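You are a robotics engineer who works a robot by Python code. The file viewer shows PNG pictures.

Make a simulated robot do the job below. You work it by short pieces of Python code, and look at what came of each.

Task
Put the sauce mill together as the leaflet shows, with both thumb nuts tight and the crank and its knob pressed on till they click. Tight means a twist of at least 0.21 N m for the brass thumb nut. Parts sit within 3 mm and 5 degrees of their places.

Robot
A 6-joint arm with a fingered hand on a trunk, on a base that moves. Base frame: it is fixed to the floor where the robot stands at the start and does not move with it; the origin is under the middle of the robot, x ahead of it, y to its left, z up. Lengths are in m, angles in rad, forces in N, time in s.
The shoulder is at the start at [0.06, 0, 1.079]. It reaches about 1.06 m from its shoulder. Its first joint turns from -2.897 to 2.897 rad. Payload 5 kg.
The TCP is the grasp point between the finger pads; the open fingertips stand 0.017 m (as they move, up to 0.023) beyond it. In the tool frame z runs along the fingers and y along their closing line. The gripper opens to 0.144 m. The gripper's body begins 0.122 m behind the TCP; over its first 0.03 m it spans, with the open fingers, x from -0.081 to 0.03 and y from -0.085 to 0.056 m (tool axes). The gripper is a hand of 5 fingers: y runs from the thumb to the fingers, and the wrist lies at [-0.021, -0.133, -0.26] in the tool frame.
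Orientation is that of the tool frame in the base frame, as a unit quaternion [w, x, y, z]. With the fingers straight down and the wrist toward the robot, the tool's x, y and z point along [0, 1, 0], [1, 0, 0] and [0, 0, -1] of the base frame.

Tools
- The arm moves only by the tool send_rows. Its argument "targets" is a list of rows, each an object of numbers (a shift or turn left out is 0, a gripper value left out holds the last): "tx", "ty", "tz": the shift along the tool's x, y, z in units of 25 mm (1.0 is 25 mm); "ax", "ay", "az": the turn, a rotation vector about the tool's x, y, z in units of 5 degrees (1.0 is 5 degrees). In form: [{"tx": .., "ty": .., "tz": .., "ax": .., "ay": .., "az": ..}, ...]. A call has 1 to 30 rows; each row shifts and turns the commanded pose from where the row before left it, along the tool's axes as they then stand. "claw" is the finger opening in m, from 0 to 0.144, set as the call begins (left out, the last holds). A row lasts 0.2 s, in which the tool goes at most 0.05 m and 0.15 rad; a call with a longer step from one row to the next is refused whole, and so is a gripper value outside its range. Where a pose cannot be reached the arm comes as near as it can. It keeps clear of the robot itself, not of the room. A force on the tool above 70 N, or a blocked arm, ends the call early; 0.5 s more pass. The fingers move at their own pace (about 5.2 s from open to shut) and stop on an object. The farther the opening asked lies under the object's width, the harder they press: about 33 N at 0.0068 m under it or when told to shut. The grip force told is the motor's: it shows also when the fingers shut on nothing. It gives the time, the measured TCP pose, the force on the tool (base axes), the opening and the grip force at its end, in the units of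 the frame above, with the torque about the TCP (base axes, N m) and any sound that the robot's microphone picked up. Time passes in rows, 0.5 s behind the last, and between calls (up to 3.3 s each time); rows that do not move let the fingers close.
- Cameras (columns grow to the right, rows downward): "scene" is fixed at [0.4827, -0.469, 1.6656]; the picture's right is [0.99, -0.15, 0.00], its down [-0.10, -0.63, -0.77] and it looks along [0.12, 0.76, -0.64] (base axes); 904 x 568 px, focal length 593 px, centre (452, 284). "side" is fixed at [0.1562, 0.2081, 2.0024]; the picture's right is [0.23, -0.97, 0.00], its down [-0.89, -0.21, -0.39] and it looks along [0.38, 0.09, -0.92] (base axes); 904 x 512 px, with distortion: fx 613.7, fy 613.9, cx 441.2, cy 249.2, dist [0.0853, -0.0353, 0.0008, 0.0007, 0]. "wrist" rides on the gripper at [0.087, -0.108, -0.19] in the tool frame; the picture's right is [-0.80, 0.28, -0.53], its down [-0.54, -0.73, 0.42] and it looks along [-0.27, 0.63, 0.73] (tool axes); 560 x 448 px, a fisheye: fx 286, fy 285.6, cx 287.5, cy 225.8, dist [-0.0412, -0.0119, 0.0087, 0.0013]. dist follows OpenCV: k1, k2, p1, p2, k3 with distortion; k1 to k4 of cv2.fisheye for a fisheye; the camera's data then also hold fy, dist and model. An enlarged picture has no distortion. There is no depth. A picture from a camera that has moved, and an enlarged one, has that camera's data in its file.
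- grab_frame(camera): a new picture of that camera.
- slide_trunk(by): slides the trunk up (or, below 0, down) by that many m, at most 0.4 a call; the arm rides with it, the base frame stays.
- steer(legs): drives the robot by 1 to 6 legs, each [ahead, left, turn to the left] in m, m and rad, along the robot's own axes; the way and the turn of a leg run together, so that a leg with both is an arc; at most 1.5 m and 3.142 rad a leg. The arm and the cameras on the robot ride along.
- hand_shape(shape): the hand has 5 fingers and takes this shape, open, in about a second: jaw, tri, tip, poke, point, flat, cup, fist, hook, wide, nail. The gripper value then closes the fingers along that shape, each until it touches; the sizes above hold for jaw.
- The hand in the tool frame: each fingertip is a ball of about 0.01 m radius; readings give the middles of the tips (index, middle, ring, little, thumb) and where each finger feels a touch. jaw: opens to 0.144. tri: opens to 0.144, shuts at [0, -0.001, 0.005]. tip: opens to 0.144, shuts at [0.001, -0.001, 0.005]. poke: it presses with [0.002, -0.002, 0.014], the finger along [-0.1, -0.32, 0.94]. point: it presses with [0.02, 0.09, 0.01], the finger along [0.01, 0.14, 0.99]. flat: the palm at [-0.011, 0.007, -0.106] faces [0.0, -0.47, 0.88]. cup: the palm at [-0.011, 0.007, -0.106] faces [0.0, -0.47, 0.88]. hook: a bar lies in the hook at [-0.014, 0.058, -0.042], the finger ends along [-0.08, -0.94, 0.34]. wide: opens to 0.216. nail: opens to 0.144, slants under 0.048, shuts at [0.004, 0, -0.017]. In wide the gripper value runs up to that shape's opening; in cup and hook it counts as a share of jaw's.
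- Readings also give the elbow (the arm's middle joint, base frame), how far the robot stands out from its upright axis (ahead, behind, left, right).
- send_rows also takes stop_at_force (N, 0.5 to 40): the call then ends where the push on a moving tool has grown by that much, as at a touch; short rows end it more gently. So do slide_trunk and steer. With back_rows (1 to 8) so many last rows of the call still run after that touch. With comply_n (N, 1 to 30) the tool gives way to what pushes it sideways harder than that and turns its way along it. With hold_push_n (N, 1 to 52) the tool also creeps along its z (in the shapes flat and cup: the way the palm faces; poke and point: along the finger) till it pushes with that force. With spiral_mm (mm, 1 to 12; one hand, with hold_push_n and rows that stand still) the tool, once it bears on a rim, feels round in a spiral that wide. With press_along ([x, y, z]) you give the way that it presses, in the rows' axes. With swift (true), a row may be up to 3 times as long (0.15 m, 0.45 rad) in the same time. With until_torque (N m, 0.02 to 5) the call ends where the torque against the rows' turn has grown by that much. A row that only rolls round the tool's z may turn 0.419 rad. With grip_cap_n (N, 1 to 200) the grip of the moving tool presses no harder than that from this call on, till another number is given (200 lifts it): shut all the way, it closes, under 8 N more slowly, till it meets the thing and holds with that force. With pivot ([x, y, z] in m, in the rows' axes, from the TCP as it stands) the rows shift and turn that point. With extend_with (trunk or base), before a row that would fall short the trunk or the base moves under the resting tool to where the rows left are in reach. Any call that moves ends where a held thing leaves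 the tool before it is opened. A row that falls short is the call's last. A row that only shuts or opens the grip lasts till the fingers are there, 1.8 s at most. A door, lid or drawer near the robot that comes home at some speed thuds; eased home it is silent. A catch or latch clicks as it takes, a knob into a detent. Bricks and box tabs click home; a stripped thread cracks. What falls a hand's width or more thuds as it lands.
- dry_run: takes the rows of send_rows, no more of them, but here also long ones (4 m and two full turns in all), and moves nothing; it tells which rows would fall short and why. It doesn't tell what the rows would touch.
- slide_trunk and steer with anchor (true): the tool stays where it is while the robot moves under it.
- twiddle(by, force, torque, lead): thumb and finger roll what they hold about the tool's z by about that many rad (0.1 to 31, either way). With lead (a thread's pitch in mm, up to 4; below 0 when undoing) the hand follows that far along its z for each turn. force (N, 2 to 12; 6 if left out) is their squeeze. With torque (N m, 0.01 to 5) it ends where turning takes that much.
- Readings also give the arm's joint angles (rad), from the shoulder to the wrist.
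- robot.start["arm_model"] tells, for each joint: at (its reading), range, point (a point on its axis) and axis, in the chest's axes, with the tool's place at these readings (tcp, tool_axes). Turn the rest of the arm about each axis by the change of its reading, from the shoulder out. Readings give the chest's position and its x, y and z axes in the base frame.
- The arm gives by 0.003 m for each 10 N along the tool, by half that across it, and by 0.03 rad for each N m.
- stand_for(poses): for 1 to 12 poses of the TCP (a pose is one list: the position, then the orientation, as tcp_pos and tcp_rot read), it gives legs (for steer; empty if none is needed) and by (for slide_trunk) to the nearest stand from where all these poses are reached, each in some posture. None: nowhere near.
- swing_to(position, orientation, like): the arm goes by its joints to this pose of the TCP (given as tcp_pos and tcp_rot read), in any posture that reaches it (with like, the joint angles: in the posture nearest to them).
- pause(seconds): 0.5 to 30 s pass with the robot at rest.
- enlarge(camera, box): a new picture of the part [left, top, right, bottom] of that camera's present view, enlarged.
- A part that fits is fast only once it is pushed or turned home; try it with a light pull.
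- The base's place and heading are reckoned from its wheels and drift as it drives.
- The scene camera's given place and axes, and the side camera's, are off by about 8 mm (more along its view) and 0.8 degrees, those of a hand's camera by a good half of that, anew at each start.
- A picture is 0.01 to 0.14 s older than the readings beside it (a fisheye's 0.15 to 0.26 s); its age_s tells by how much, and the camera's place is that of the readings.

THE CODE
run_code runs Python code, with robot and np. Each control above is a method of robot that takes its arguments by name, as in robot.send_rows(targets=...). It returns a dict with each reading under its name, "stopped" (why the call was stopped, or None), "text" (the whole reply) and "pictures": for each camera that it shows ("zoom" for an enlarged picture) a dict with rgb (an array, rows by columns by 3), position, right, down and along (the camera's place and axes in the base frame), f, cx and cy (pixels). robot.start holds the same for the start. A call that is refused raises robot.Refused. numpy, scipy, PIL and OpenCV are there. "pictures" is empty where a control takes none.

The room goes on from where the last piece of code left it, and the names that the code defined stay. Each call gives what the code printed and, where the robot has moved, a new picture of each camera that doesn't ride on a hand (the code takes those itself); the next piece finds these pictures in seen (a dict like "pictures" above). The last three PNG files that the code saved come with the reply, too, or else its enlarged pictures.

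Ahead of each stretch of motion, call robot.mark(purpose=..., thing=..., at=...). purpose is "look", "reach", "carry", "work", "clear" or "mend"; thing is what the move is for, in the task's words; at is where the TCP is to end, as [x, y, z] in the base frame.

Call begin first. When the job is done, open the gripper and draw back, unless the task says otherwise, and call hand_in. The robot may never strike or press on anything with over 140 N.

Request:
begin()

```text
The code runs in /workdir/runs/start0.
t: 0.0
tcp_pos: [0.4687, -0.2238, 1.1353]
tcp_rot: [-0.001, 0.707, 0.707, -0.001]
ft_force: [0.0, 0.4, -0.2]
moment: [-0.03, -0.02, -0.01]
grip_width: 0.1438
grip_force: 0.0
shape: jaw
fingertips: [[0.0093, 0.0814, 0.005], [-0.0161, 0.0821, 0.0052], [-0.0388, 0.0829, -0.0002], [-0.061, 0.0802, -0.026], [0.0, -0.0832, 0.0033]]
joint angles: [0.728, -0.229, 0.0, 1.984, 0.22, 1.103, -1.241]
elbow: [0.0299, 0.0262, 1.4325]
trunk travel left (down, up): [-0.488, 0.102]
robot x, y, heading: [0.0006, 0.0001, 0.005]
stands out: [0.576, 0.319, 0.319, 0.319]
chest position: [0.0011, -0.0002, 1.0791]
chest axes: [[1.0, 0.0, -0.0003], [0.0, 1.0, 0.0001], [0.0003, -0.0001, 1.0]]
at 0 s; pictures: scene, side
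```

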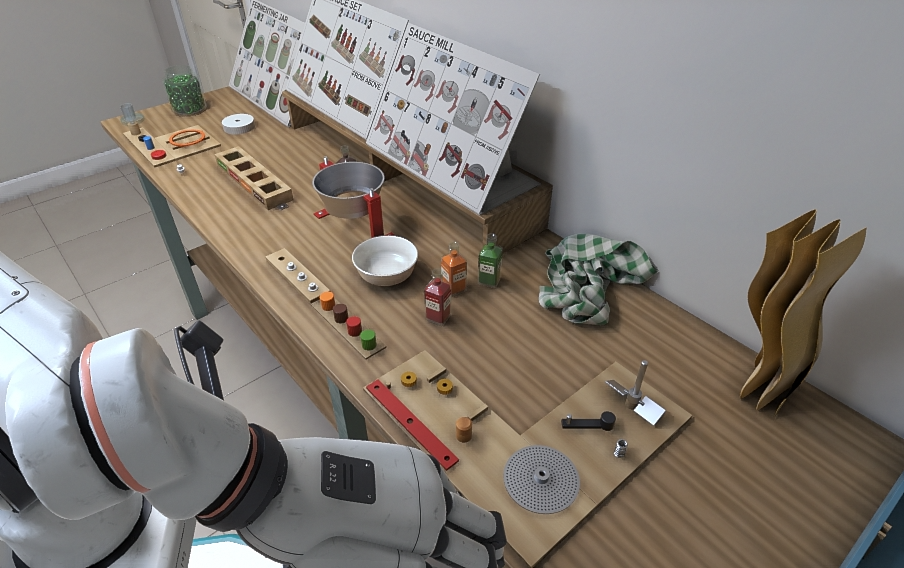

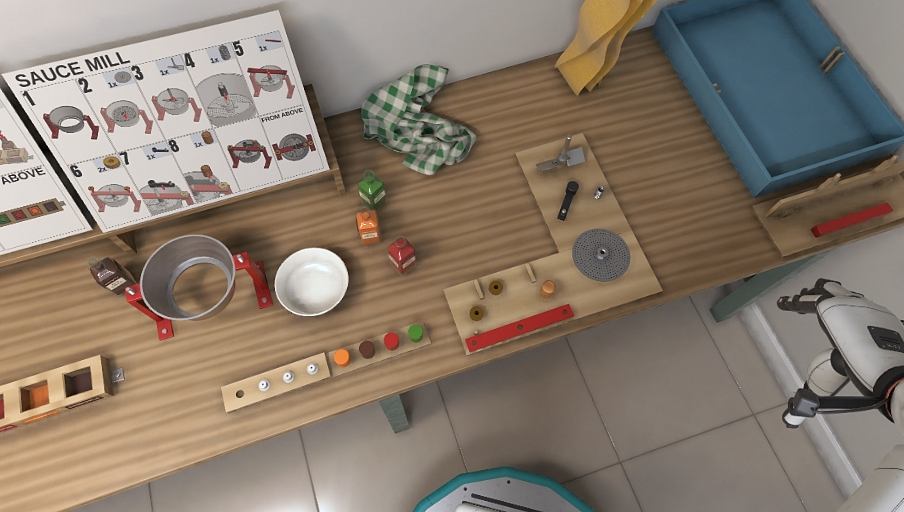

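```python
from PIL import Image
import json
def sv(p,name):
    Image.fromarray(np.asarray(p['rgb']).astype(np.uint8)).save(name)
print(robot.start.keys())
print(robot.start['arm_model'])
for k,p in robot.start['pictures'].items():
    print(k,{a:b for a,b in p.items() if a!='rgb'})
r=robot.enlarge(camera='side',box=[0,20,180,160]); sv(r['pictures']['zoom'],'a.png'); print({a:b for a,b in r['pictures']['zoom'].items() if a!='rgb'}, r['pictures']['zoom']['rgb'].shape)
r=robot.enlarge(camera='side',box=[150,10,330,150]); sv(r['pictures']['zoom'],'b.png')
r=robot.enlarge(camera='side',box=[60,110,240,250]); sv(r['pictures']['zoom'],'c.png')
```

```text
dict_keys(['stopped', 'text', 't', 'tcp_pos', 'tcp_rot', 'ft_force', 'moment', 'grip_width', 'grip_force', 'shape', 'fingertips', 'joint angles', 'elbow', 'trunk travel left (down, up)', 'robot x, y, heading', 'stands out', 'chest position', 'chest axes', 'pictures', 'arm_model'])
{'at': [0.72815, -0.22846, 0.0, 1.98392, 0.21956, 1.10322, -1.24093], 'range': [[-2.86234, 2.86234], [-1.46608, 2.05949], [0.0, 0.0], [0.03491, 2.56563], [-2.86234, 2.86234], [-2.86234, 2.86234], [-3.00197, 3.00197]], 'point': [[0.0597, 0.0001, -0.1714], [0.0597, 0.0001, 0.0003], [0.0417, 0.0161, 0.1036], [0.0282, 0.028, 0.3537], [0.1299, -0.0626, 0.3681], [0.3346, -0.2452, 0.3169], [0.3768, -0.2452, 0.261]], 'axis': [[0.0003, -0.0001, -1.0], [0.6655, 0.7464, 0.0002], [0.0, 0.0, 0.0], [0.6655, 0.7464, 0.0002], [0.7337, -0.6543, -0.1833], [0.9553, 0.2805, 0.0938], [0.6021, -0.0001, -0.7984]], 'slides': [False, False, False, False, False, False, False], 'tcp': [0.468, -0.2239, 0.0568], 'tool_axes': [[0.0, 1.0, -0.0002], [1.0, 0.0, 0.0003], [0.0003, -0.0002, -1.0]]}
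scene {'position': array([ 0.4827, -0.469 ,  1.6656]), 'right': array([ 0.9885, -0.1513,  0.    ]), 'down': array([-0.0971, -0.6346, -0.7667]), 'along': array([ 0.116 ,  0.7579, -0.642 ]), 'f': 593.3, 'cx': 452.0, 'cy': 284.0, 'age_s': 0.077}
wrist {'position': array([ 0.359 , -0.1373,  1.3249]), 'right': array([ 0.2845, -0.7962,  0.5339]), 'down': array([-0.726 , -0.5427, -0.4224]), 'along': array([ 0.6261, -0.2674, -0.7324]), 'f': 286.0, 'cx': 287.5, 'cy': 225.8, 'fy': 285.6, 'dist': array([-0.0412, -0.0119,  0.0087,  0.0013]), 'model': 'fisheye', 'age_s': 0.183}
side {'position': array([0.1562, 0.2081, 2.0024]), 'right': array([ 0.2328, -0.9725,  0.    ]), 'down': array([-0.8942, -0.2141, -0.3932]), 'along': array([ 0.3824,  0.0915, -0.9194]), 'f': 613.7, 'cx': 441.2, 'cy': 249.2, 'fy': 613.9, 'dist': array([ 0.0853, -0.0353,  0.0008,  0.0007,  0.    ]), 'model': 'radial', 'age_s': 0.084}
{'position': array([0.1562, 0.2081, 2.0024]), 'right': array([ 0.2328, -0.9725,  0.    ]), 'down': array([-0.8942, -0.2141, -0.3932]), 'along': array([ 0.3824,  0.0915, -0.9194]), 'f': 2283.9, 'cx': 1701.6, 'cy': 835.1, 'age_s': 0.084} (513, 904, 3)
at 0 s; pictures: a.png, b.png, c.png
```

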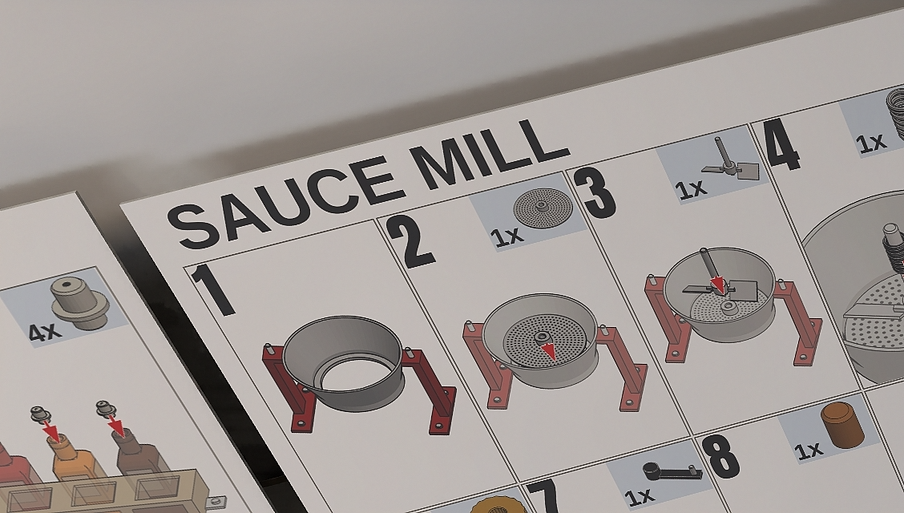

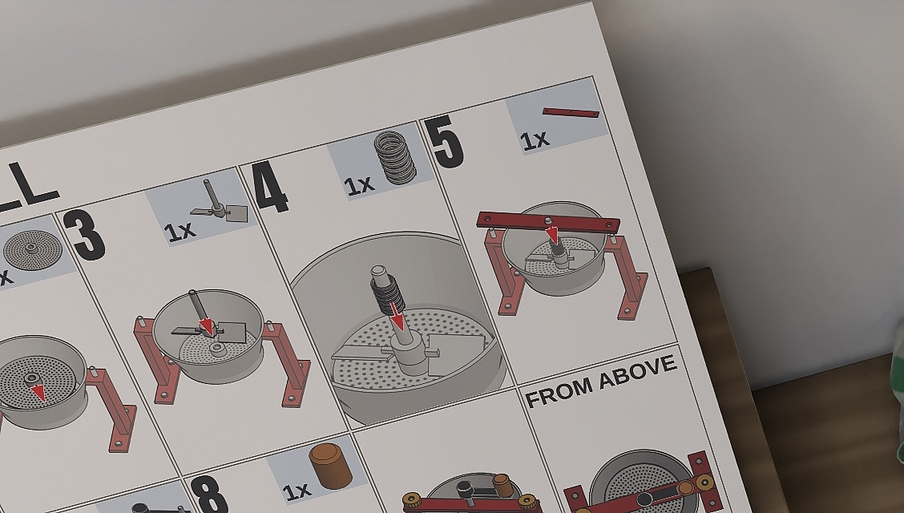

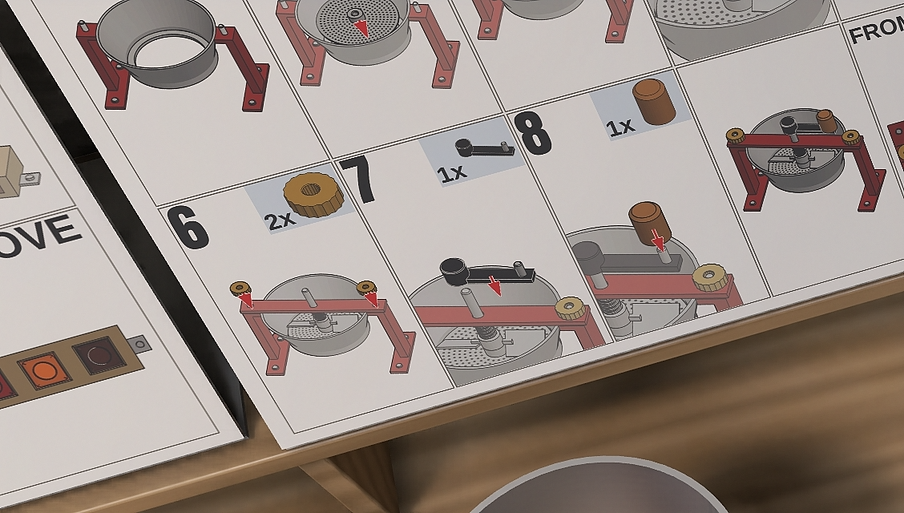

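```python
def zoom(cam,box,name):
    r=robot.enlarge(camera=cam,box=box); p=r['pictures']['zoom']; sv(p,name); return p
p=zoom('side',[215,105,325,180],'a.png')
p=zoom('side',[135,150,245,220],'b.png')
p=zoom('side',[140,50,260,135],'c.png')
```

```text
at 0 s; pictures: a.png, b.png, c.png
```

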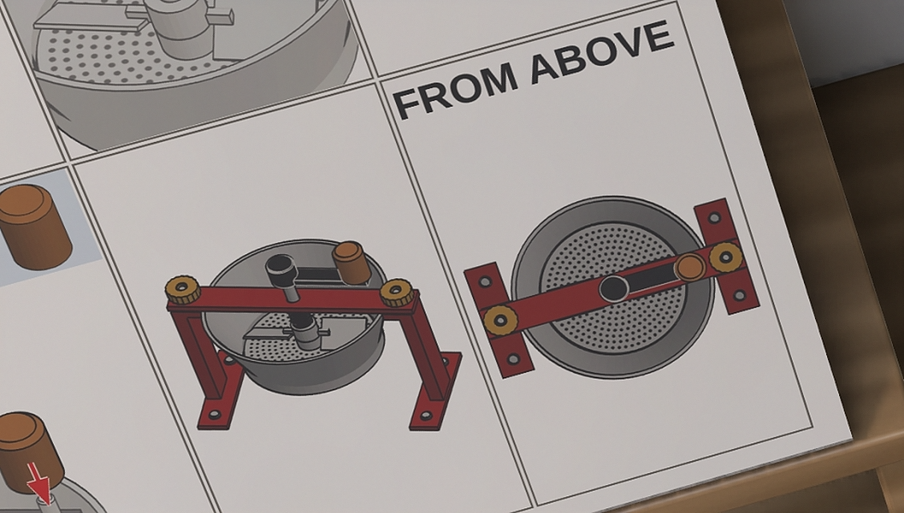

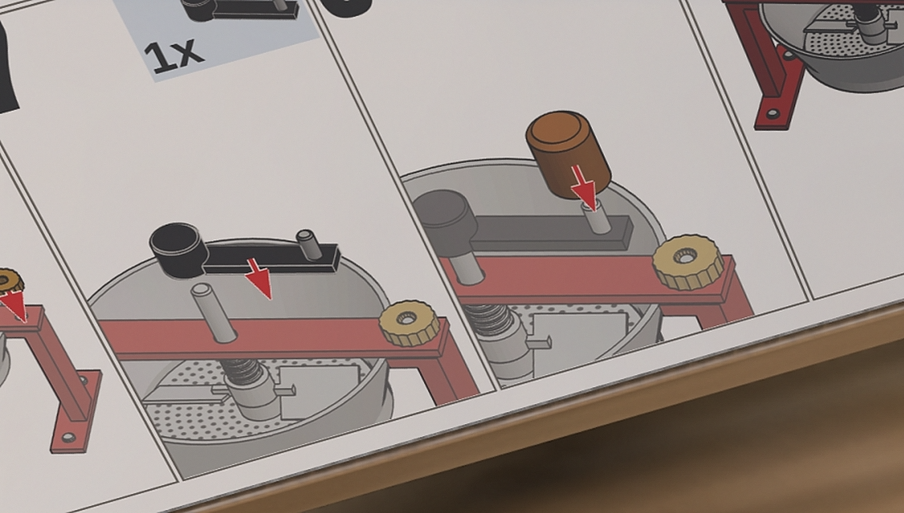

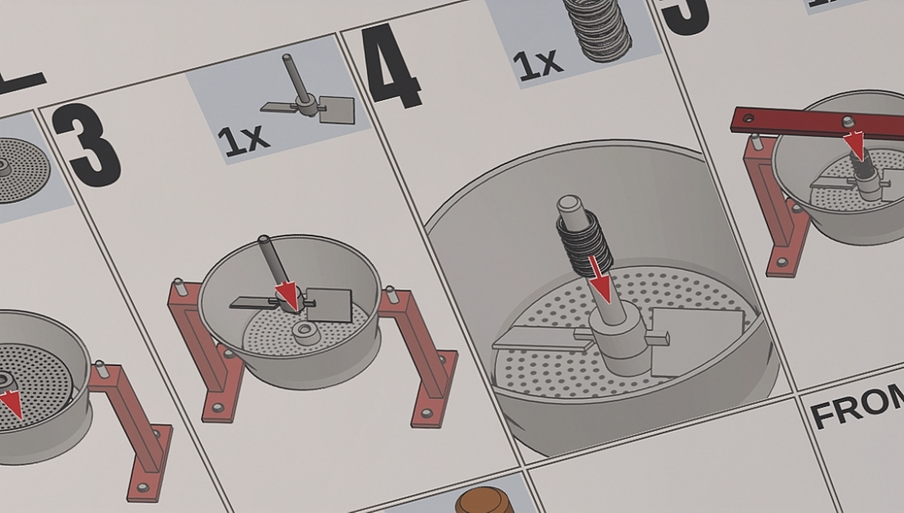

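```python
Z={}
Z['s_rot']=zoom('side',[515,125,635,230],'a.png')
Z['s_bar']=zoom('side',[450,265,590,360],'b.png')
Z['s_mill']=zoom('side',[110,225,290,345],'c.png')
```

```text
at 0 s; pictures: a.png, b.png, c.png
```

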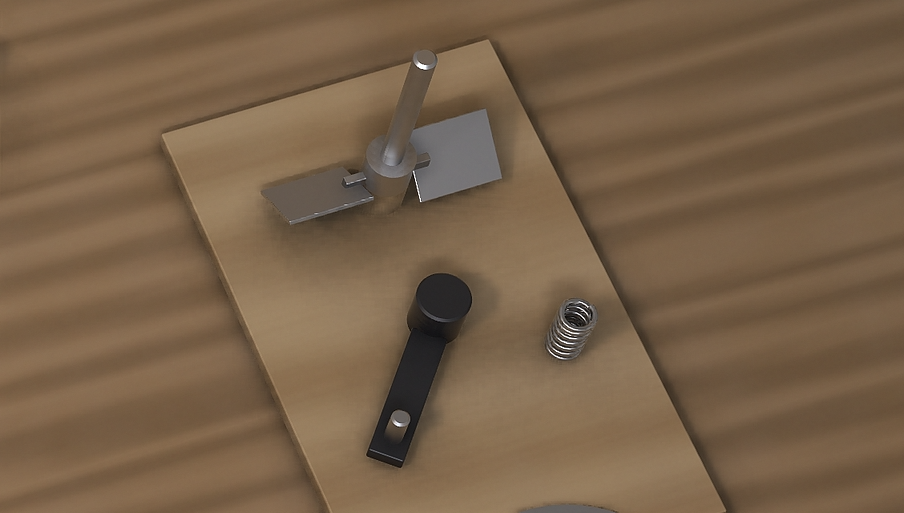

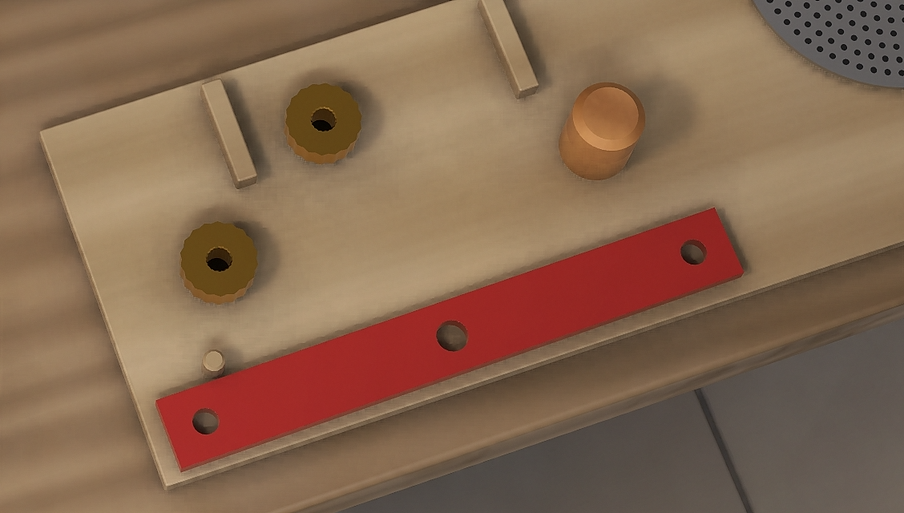

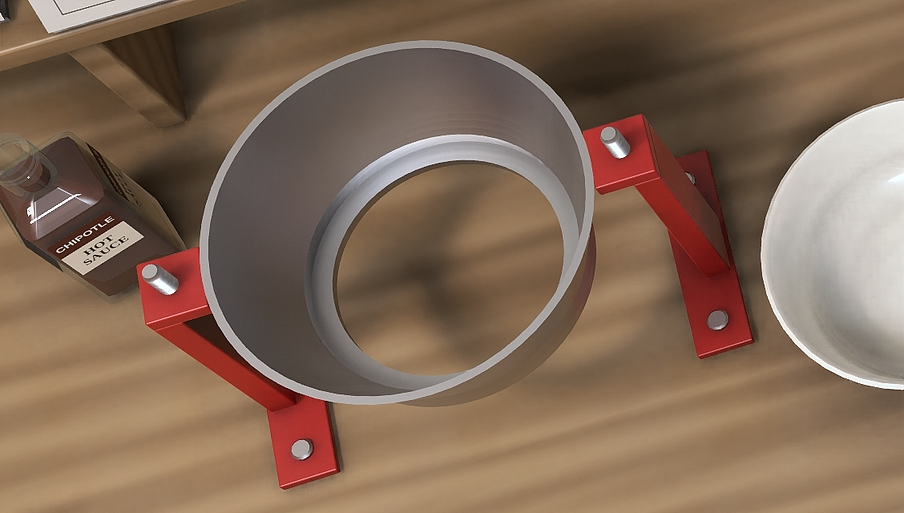

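```python
Z['c_rot']=zoom('scene',[550,355,690,465],'a.png')
Z['c_bar']=zoom('scene',[355,360,495,475],'b.png')
Z['c_mill']=zoom('scene',[290,145,410,245],'c.png')
```

```text
at 0 s; pictures: a.png, b.png, c.png
```

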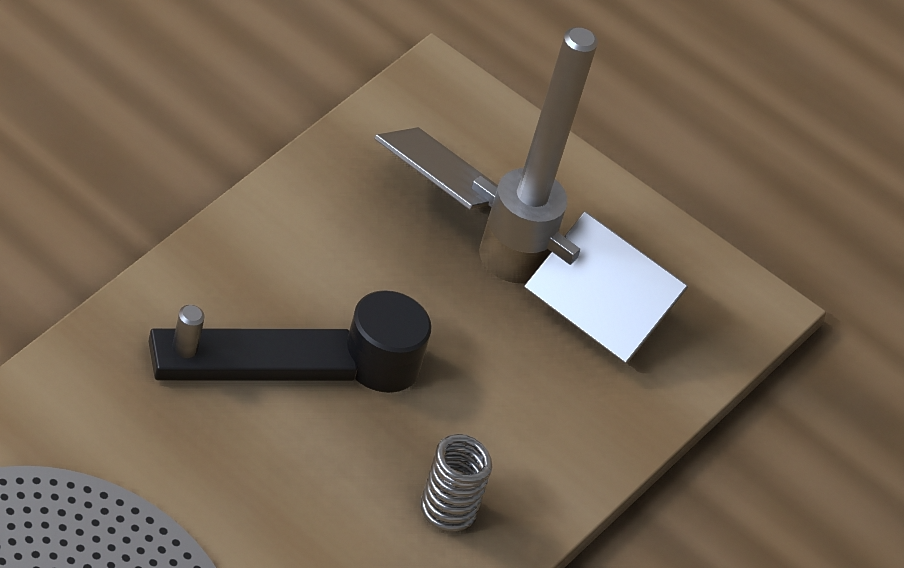

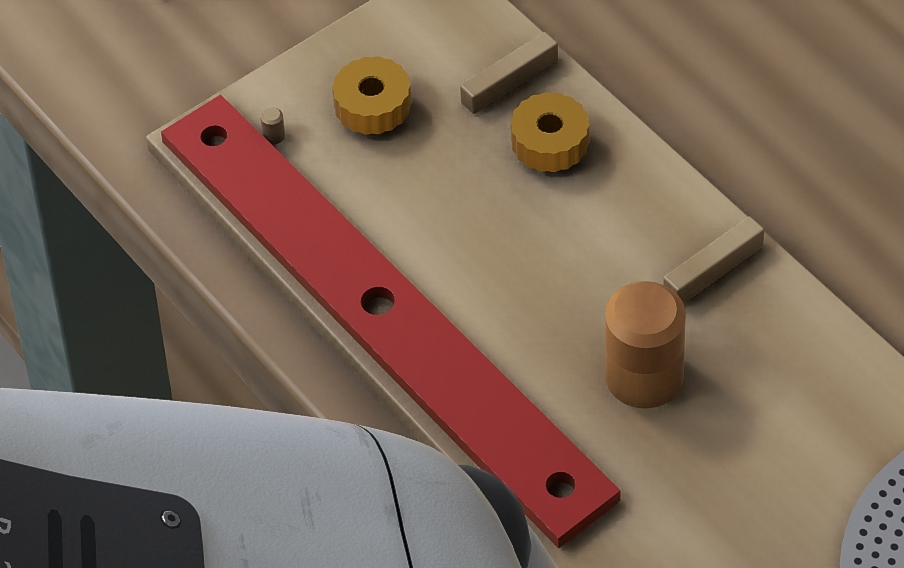

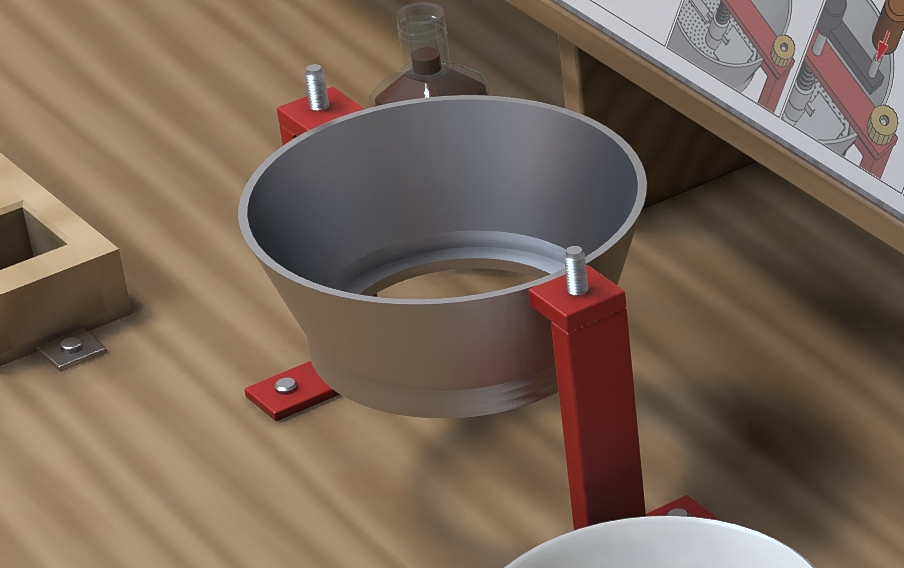

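```python
Z['s_disc']=zoom('side',[545,215,665,295],'a.png')
Z['c_disc']=zoom('scene',[480,430,610,530],'b.png')
r=robot.grab_frame(camera='wrist'); W0=r['pictures']['wrist']
Image.fromarray(W0['rgb']).resize((1120,896),Image.LANCZOS).save('c.png')
print(r['text'])
```

```text
taken
at 0 s; pictures: a.png, b.png, c.png
```

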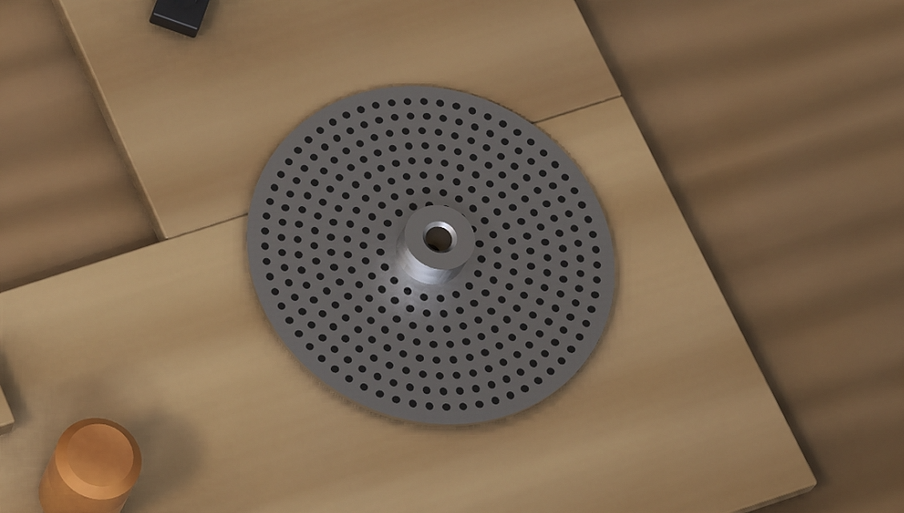

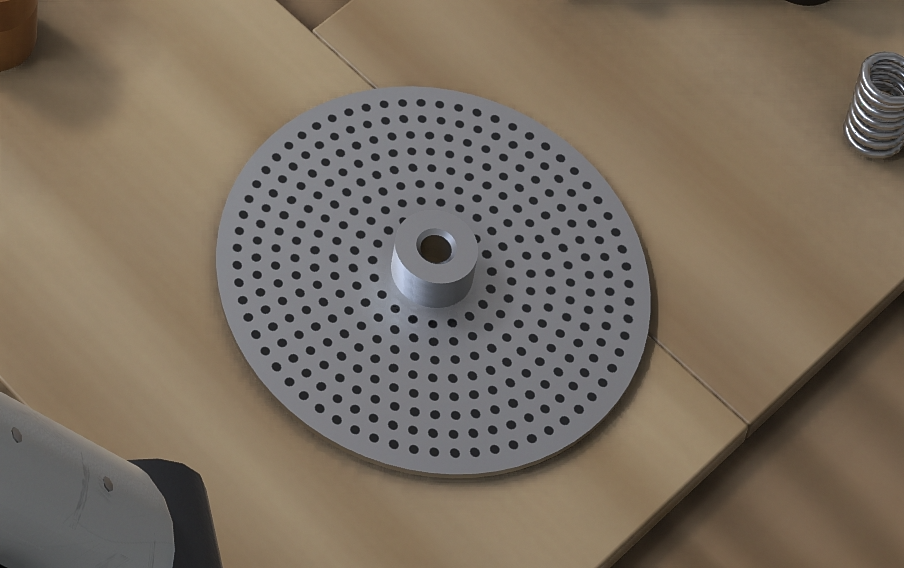

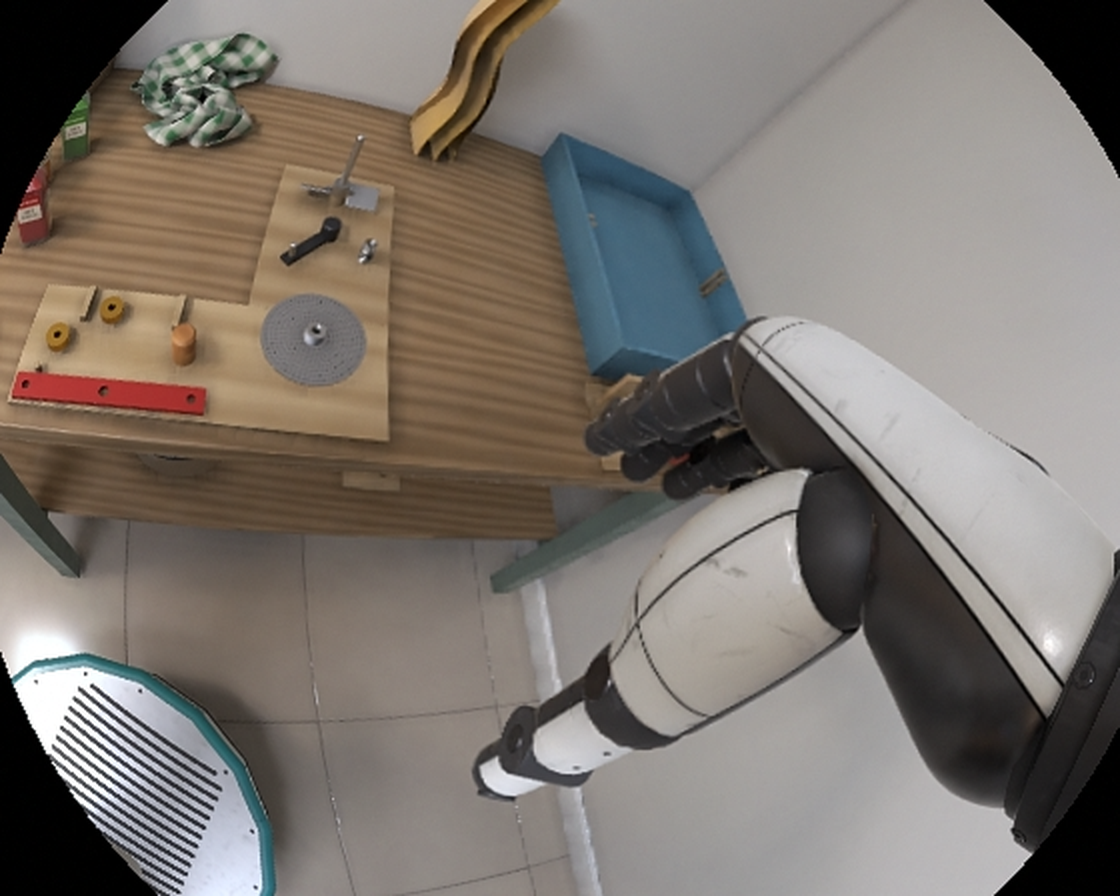

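```python
import cv2
from scipy.spatial.transform import Rotation as Rot
from scipy.optimize import least_squares
np.set_printoptions(precision=4,suppress=True,linewidth=150)
def camR(p):
    M=np.array([p['right'],p['down'],p['along']],float).T
    U,S,Vt=np.linalg.svd(M); return U@Vt
def norm_xy(p,u,v):
    fy=p.get('fy',p['f'])
    K=np.array([[p['f'],0,p['cx']],[0,fy,p['cy']],[0,0,1.]])
    pt=np.array([[[u,v]]],float)
    if p.get('model')=='fisheye': return cv2.fisheye.undistortPoints(pt,K,np.array(p['dist'],float))[0,0]
    if p.get('model')=='radial': return cv2.undistortPoints(pt,K,np.array(p['dist'],float))[0,0]
    return np.array([(u-p['cx'])/p['f'],(v-p['cy'])/fy])
def ray(p,u,v):
    x,y=norm_xy(p,u,v); d=camR(p)@np.array([x,y,1]); return np.array(p['position'],float),d/np.linalg.norm(d)
def tri(rays):
    A=np.zeros((3,3));b=np.zeros(3)
    for o,d in rays:
        M=np.eye(3)-np.outer(d,d);A+=M;b+=M@o
    X=np.linalg.solve(A,b)
    return X,[np.linalg.norm(np.cross(X-o,d)) for o,d in rays]
obs={
'shaft_top':[('s_rot',424,59),('c_rot',580,38)],
'crank_hub':[('s_rot',444,297),('c_rot',392,320)],
'crank_pin':[('s_rot',400,418),('c_rot',191,314)],
'spring_top':[('s_rot',578,314),('c_rot',463,457)],
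'b2_c1':[('s_rot',162,133),('c_rot',432,34)],
'b2_c2':[('s_rot',489,39),('c_rot',825,313)],
'nut1':[('s_bar',219,259),('c_bar',371,86)],
'nut2':[('s_bar',323,119),('c_bar',550,123)],
'knob':[('s_bar',610,114),('c_bar',645,308)],
'barh1':[('s_bar',205,421),('c_bar',214,135)],
'barh2':[('s_bar',452,336),('c_bar',377,300)],
'barh3':[('s_bar',693,252),('c_bar',560,484)],
'peg':[('s_bar',213,360),('c_bar',272,116)],
'b1_c1':[('s_bar',167,486),('c_bar',147,137)],
'disc':[('s_disc',440,236),('c_disc',436,246)],
'studL':[('s_mill',150,272),('c_mill',314,68)],
'studR':[('s_mill',609,134),('c_mill',574,250)],
'boltLF':[('s_mill',301,448),('c_mill',286,383)],
}
for k,o in obs.items():
    X,e=tri([ray(Z[n],u,v) for n,u,v in o]); print(k,X,np.round(e,4))
```

```text
shaft_top [0.8833 0.1211 0.9636] [0.0002 0.0002]
crank_hub [0.8257 0.0875 0.8792] [0.0001 0.0001]
crank_pin [0.7626 0.097  0.8825] [0.0002 0.0002]
spring_top [0.8269 0.0319 0.8849] [0.0005 0.0005]
b2_c1 [0.892  0.2194 0.8581] [0.0005 0.0005]
b2_c2 [0.9759 0.0853 0.8558] [0.0001 0.0001]
nut1 [0.5121 0.2237 0.8759] [0. 0.]
nut2 [0.5724 0.1984 0.8747] [0. 0.]
knob [0.5895 0.1002 0.896 ] [0.0005 0.0005]
barh1 [0.4558 0.2162 0.8684] [0. 0.]
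barh2 [0.5058 0.1379 0.8675] [0.0004 0.0004]
barh3 [0.5562 0.0598 0.8663] [0.0007 0.0007]
peg [0.4765 0.218  0.8727] [0. 0.]
b1_c1 [0.4319 0.2242 0.862 ] [0.0002 0.0002]
disc [0.6939 0.0072 0.8734] [0.001 0.001]
studL [0.3789 0.8054 1.0066] [0.0027 0.0027]
studR [0.4776 0.6488 1.005 ] [0.002 0.002]
boltLF [0.3485 0.7881 0.8684] [0.0027 0.0027]
at 0 s; pictures: none, as the robot has not moved
```

```python
Z['c_nut']=zoom('scene',[395,365,475,445],'a.png')
print(Z['c_nut']['f'],Z['c_bar']['f'])
Z['w0_a']=zoom('wrist',[5,135,115,215],'b.png')
Z['w0_b']=zoom('wrist',[120,60,220,140],'c.png')
print({a:b for a,b in Z['w0_a'].items() if a!='rgb'},Z['w0_a']['rgb'].shape)
```

```text
4212.7 2930.6
{'position': array([ 0.359 , -0.1373,  1.3249]), 'right': array([ 0.2845, -0.7962,  0.5339]), 'down': array([-0.726 , -0.5427, -0.4224]), 'along': array([ 0.6261, -0.2674, -0.7324]), 'f': 498.4, 'cx': 911.0, 'cy': 437.4, 'age_s': 0.183} (560, 560, 3)
at 0 s; pictures: a.png, b.png, c.png
```

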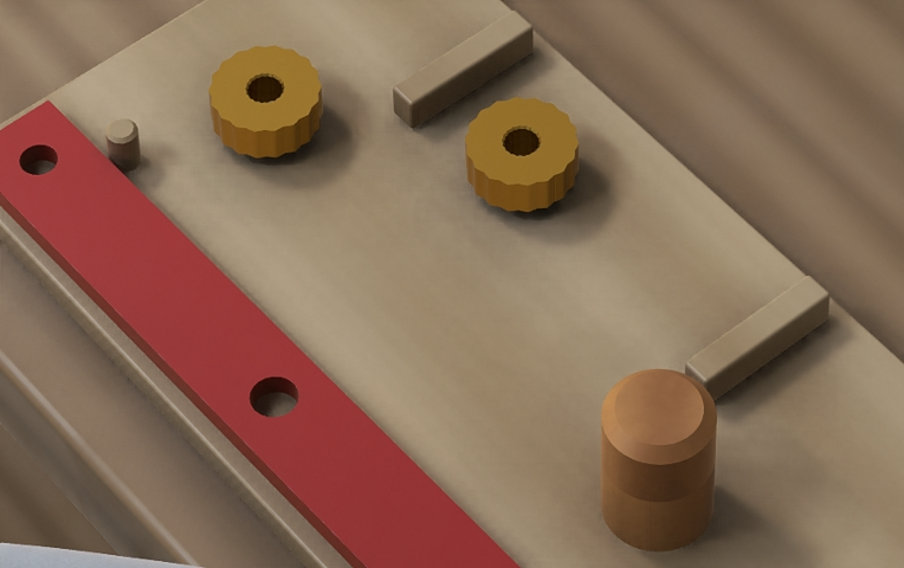

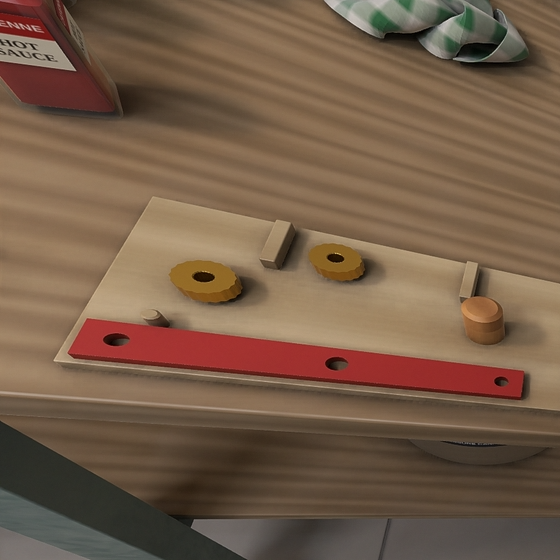

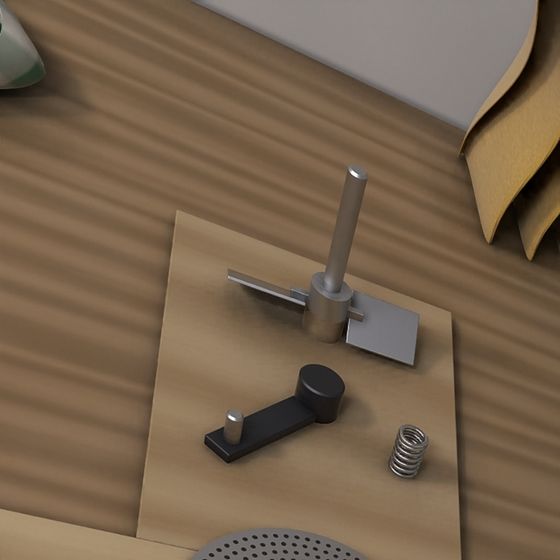

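```python
def zoomw(box,name,scale=2):
    r=robot.enlarge(camera='wrist',box=[int(b) for b in box]); p=r['pictures']['zoom']
    im=Image.fromarray(p['rgb']); im.resize((im.width*scale,im.height*scale),Image.BICUBIC).save(name); return p
Z['w0_c']=zoomw([122,135,202,225],'a.png')
Z['w0_d']=zoomw([135,62,203,138],'b.png')
Z['w0_e']=zoomw([5,140,108,212],'c.png')
for k in ['w0_c','w0_d','w0_e']: print(Z[k]['f'],Z[k]['cx'],Z[k]['cy'],Z[k]['rgb'].shape)
print(robot.start['tcp_rot'],robot.start['tcp_pos'])
print([m for m in dir(robot) if not m.startswith('_')])
```

```text
1432.4 1002.9 557.5 (560, 560, 3)
1291.4 943.9 986.9 (560, 560, 3)
524.8 950.5 439.4 (560, 560, 3)
[-0.001, 0.707, 0.707, -0.001] [0.4687, -0.2238, 1.1353]
['Refused', 'start']
at 0 s; pictures: a.png, b.png, c.png
```

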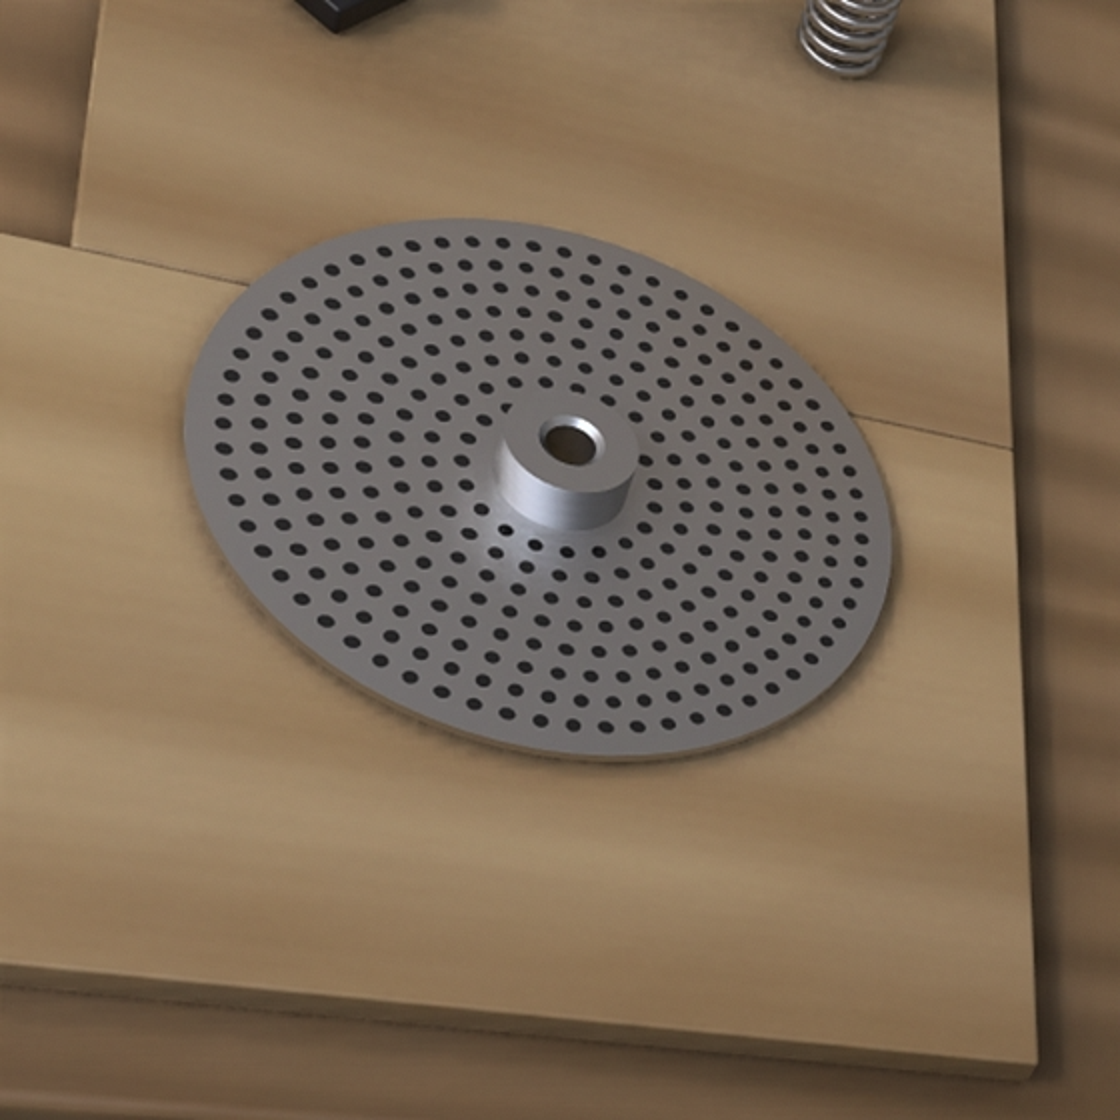

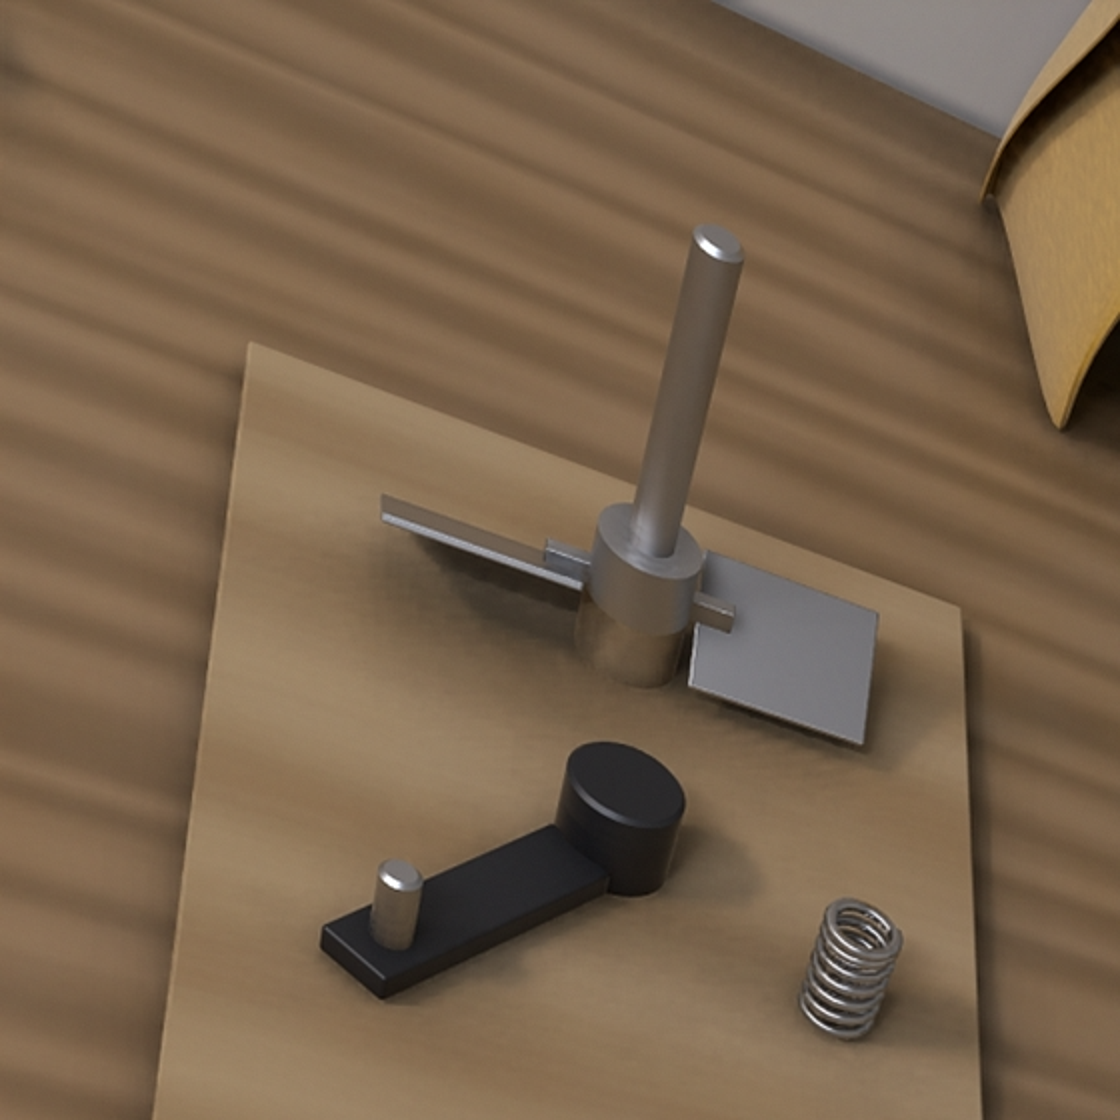

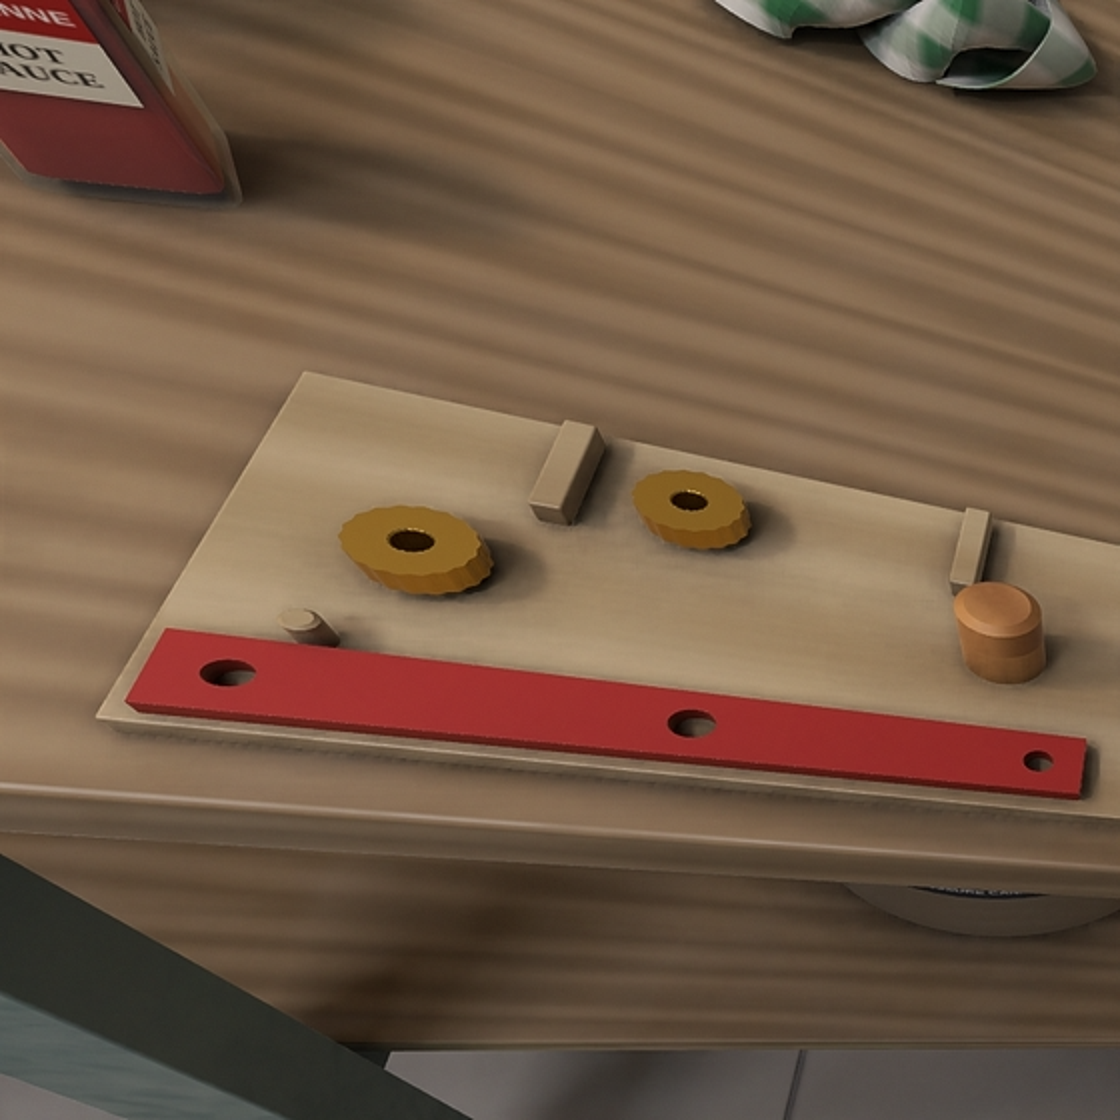

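```python
Z['s_caps']=zoom('side',[215,315,440,420],'a.png')
Z['c_caps']=zoom('scene',[255,240,395,365],'b.png')
Z['c_cor']=zoom('scene',[470,480,610,568],'c.png')
```

```text
at 0 s; pictures: a.png, b.png, c.png
```

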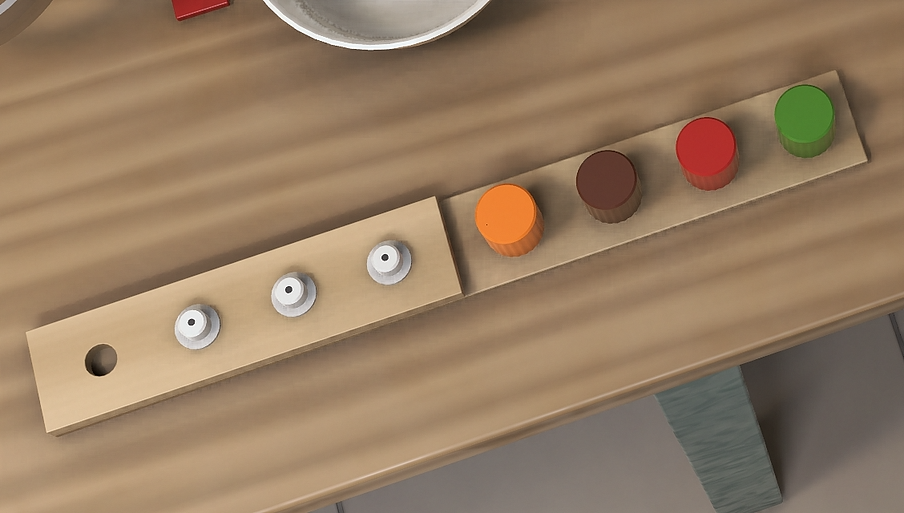

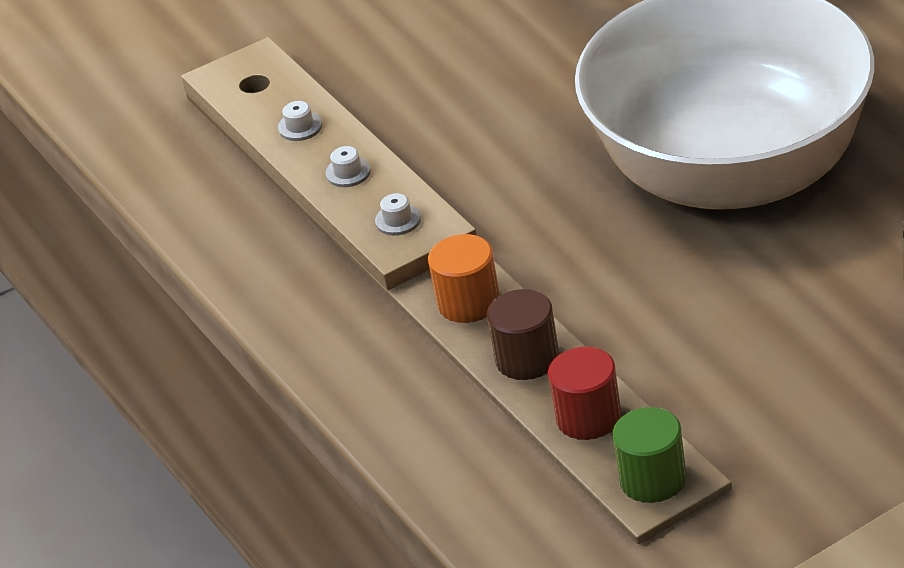

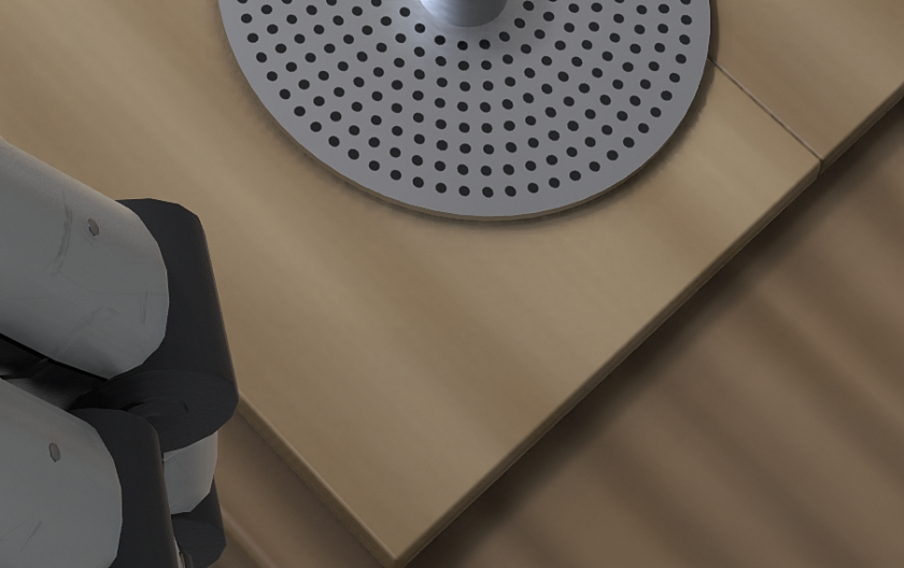

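```python
Z['s_leaf']=zoom('side',[0,0,350,245],'a.png')
Z['c_leaf']=zoom('scene',[355,10,555,225],'b.png')
```

```text
at 0 s; pictures: a.png, b.png
```

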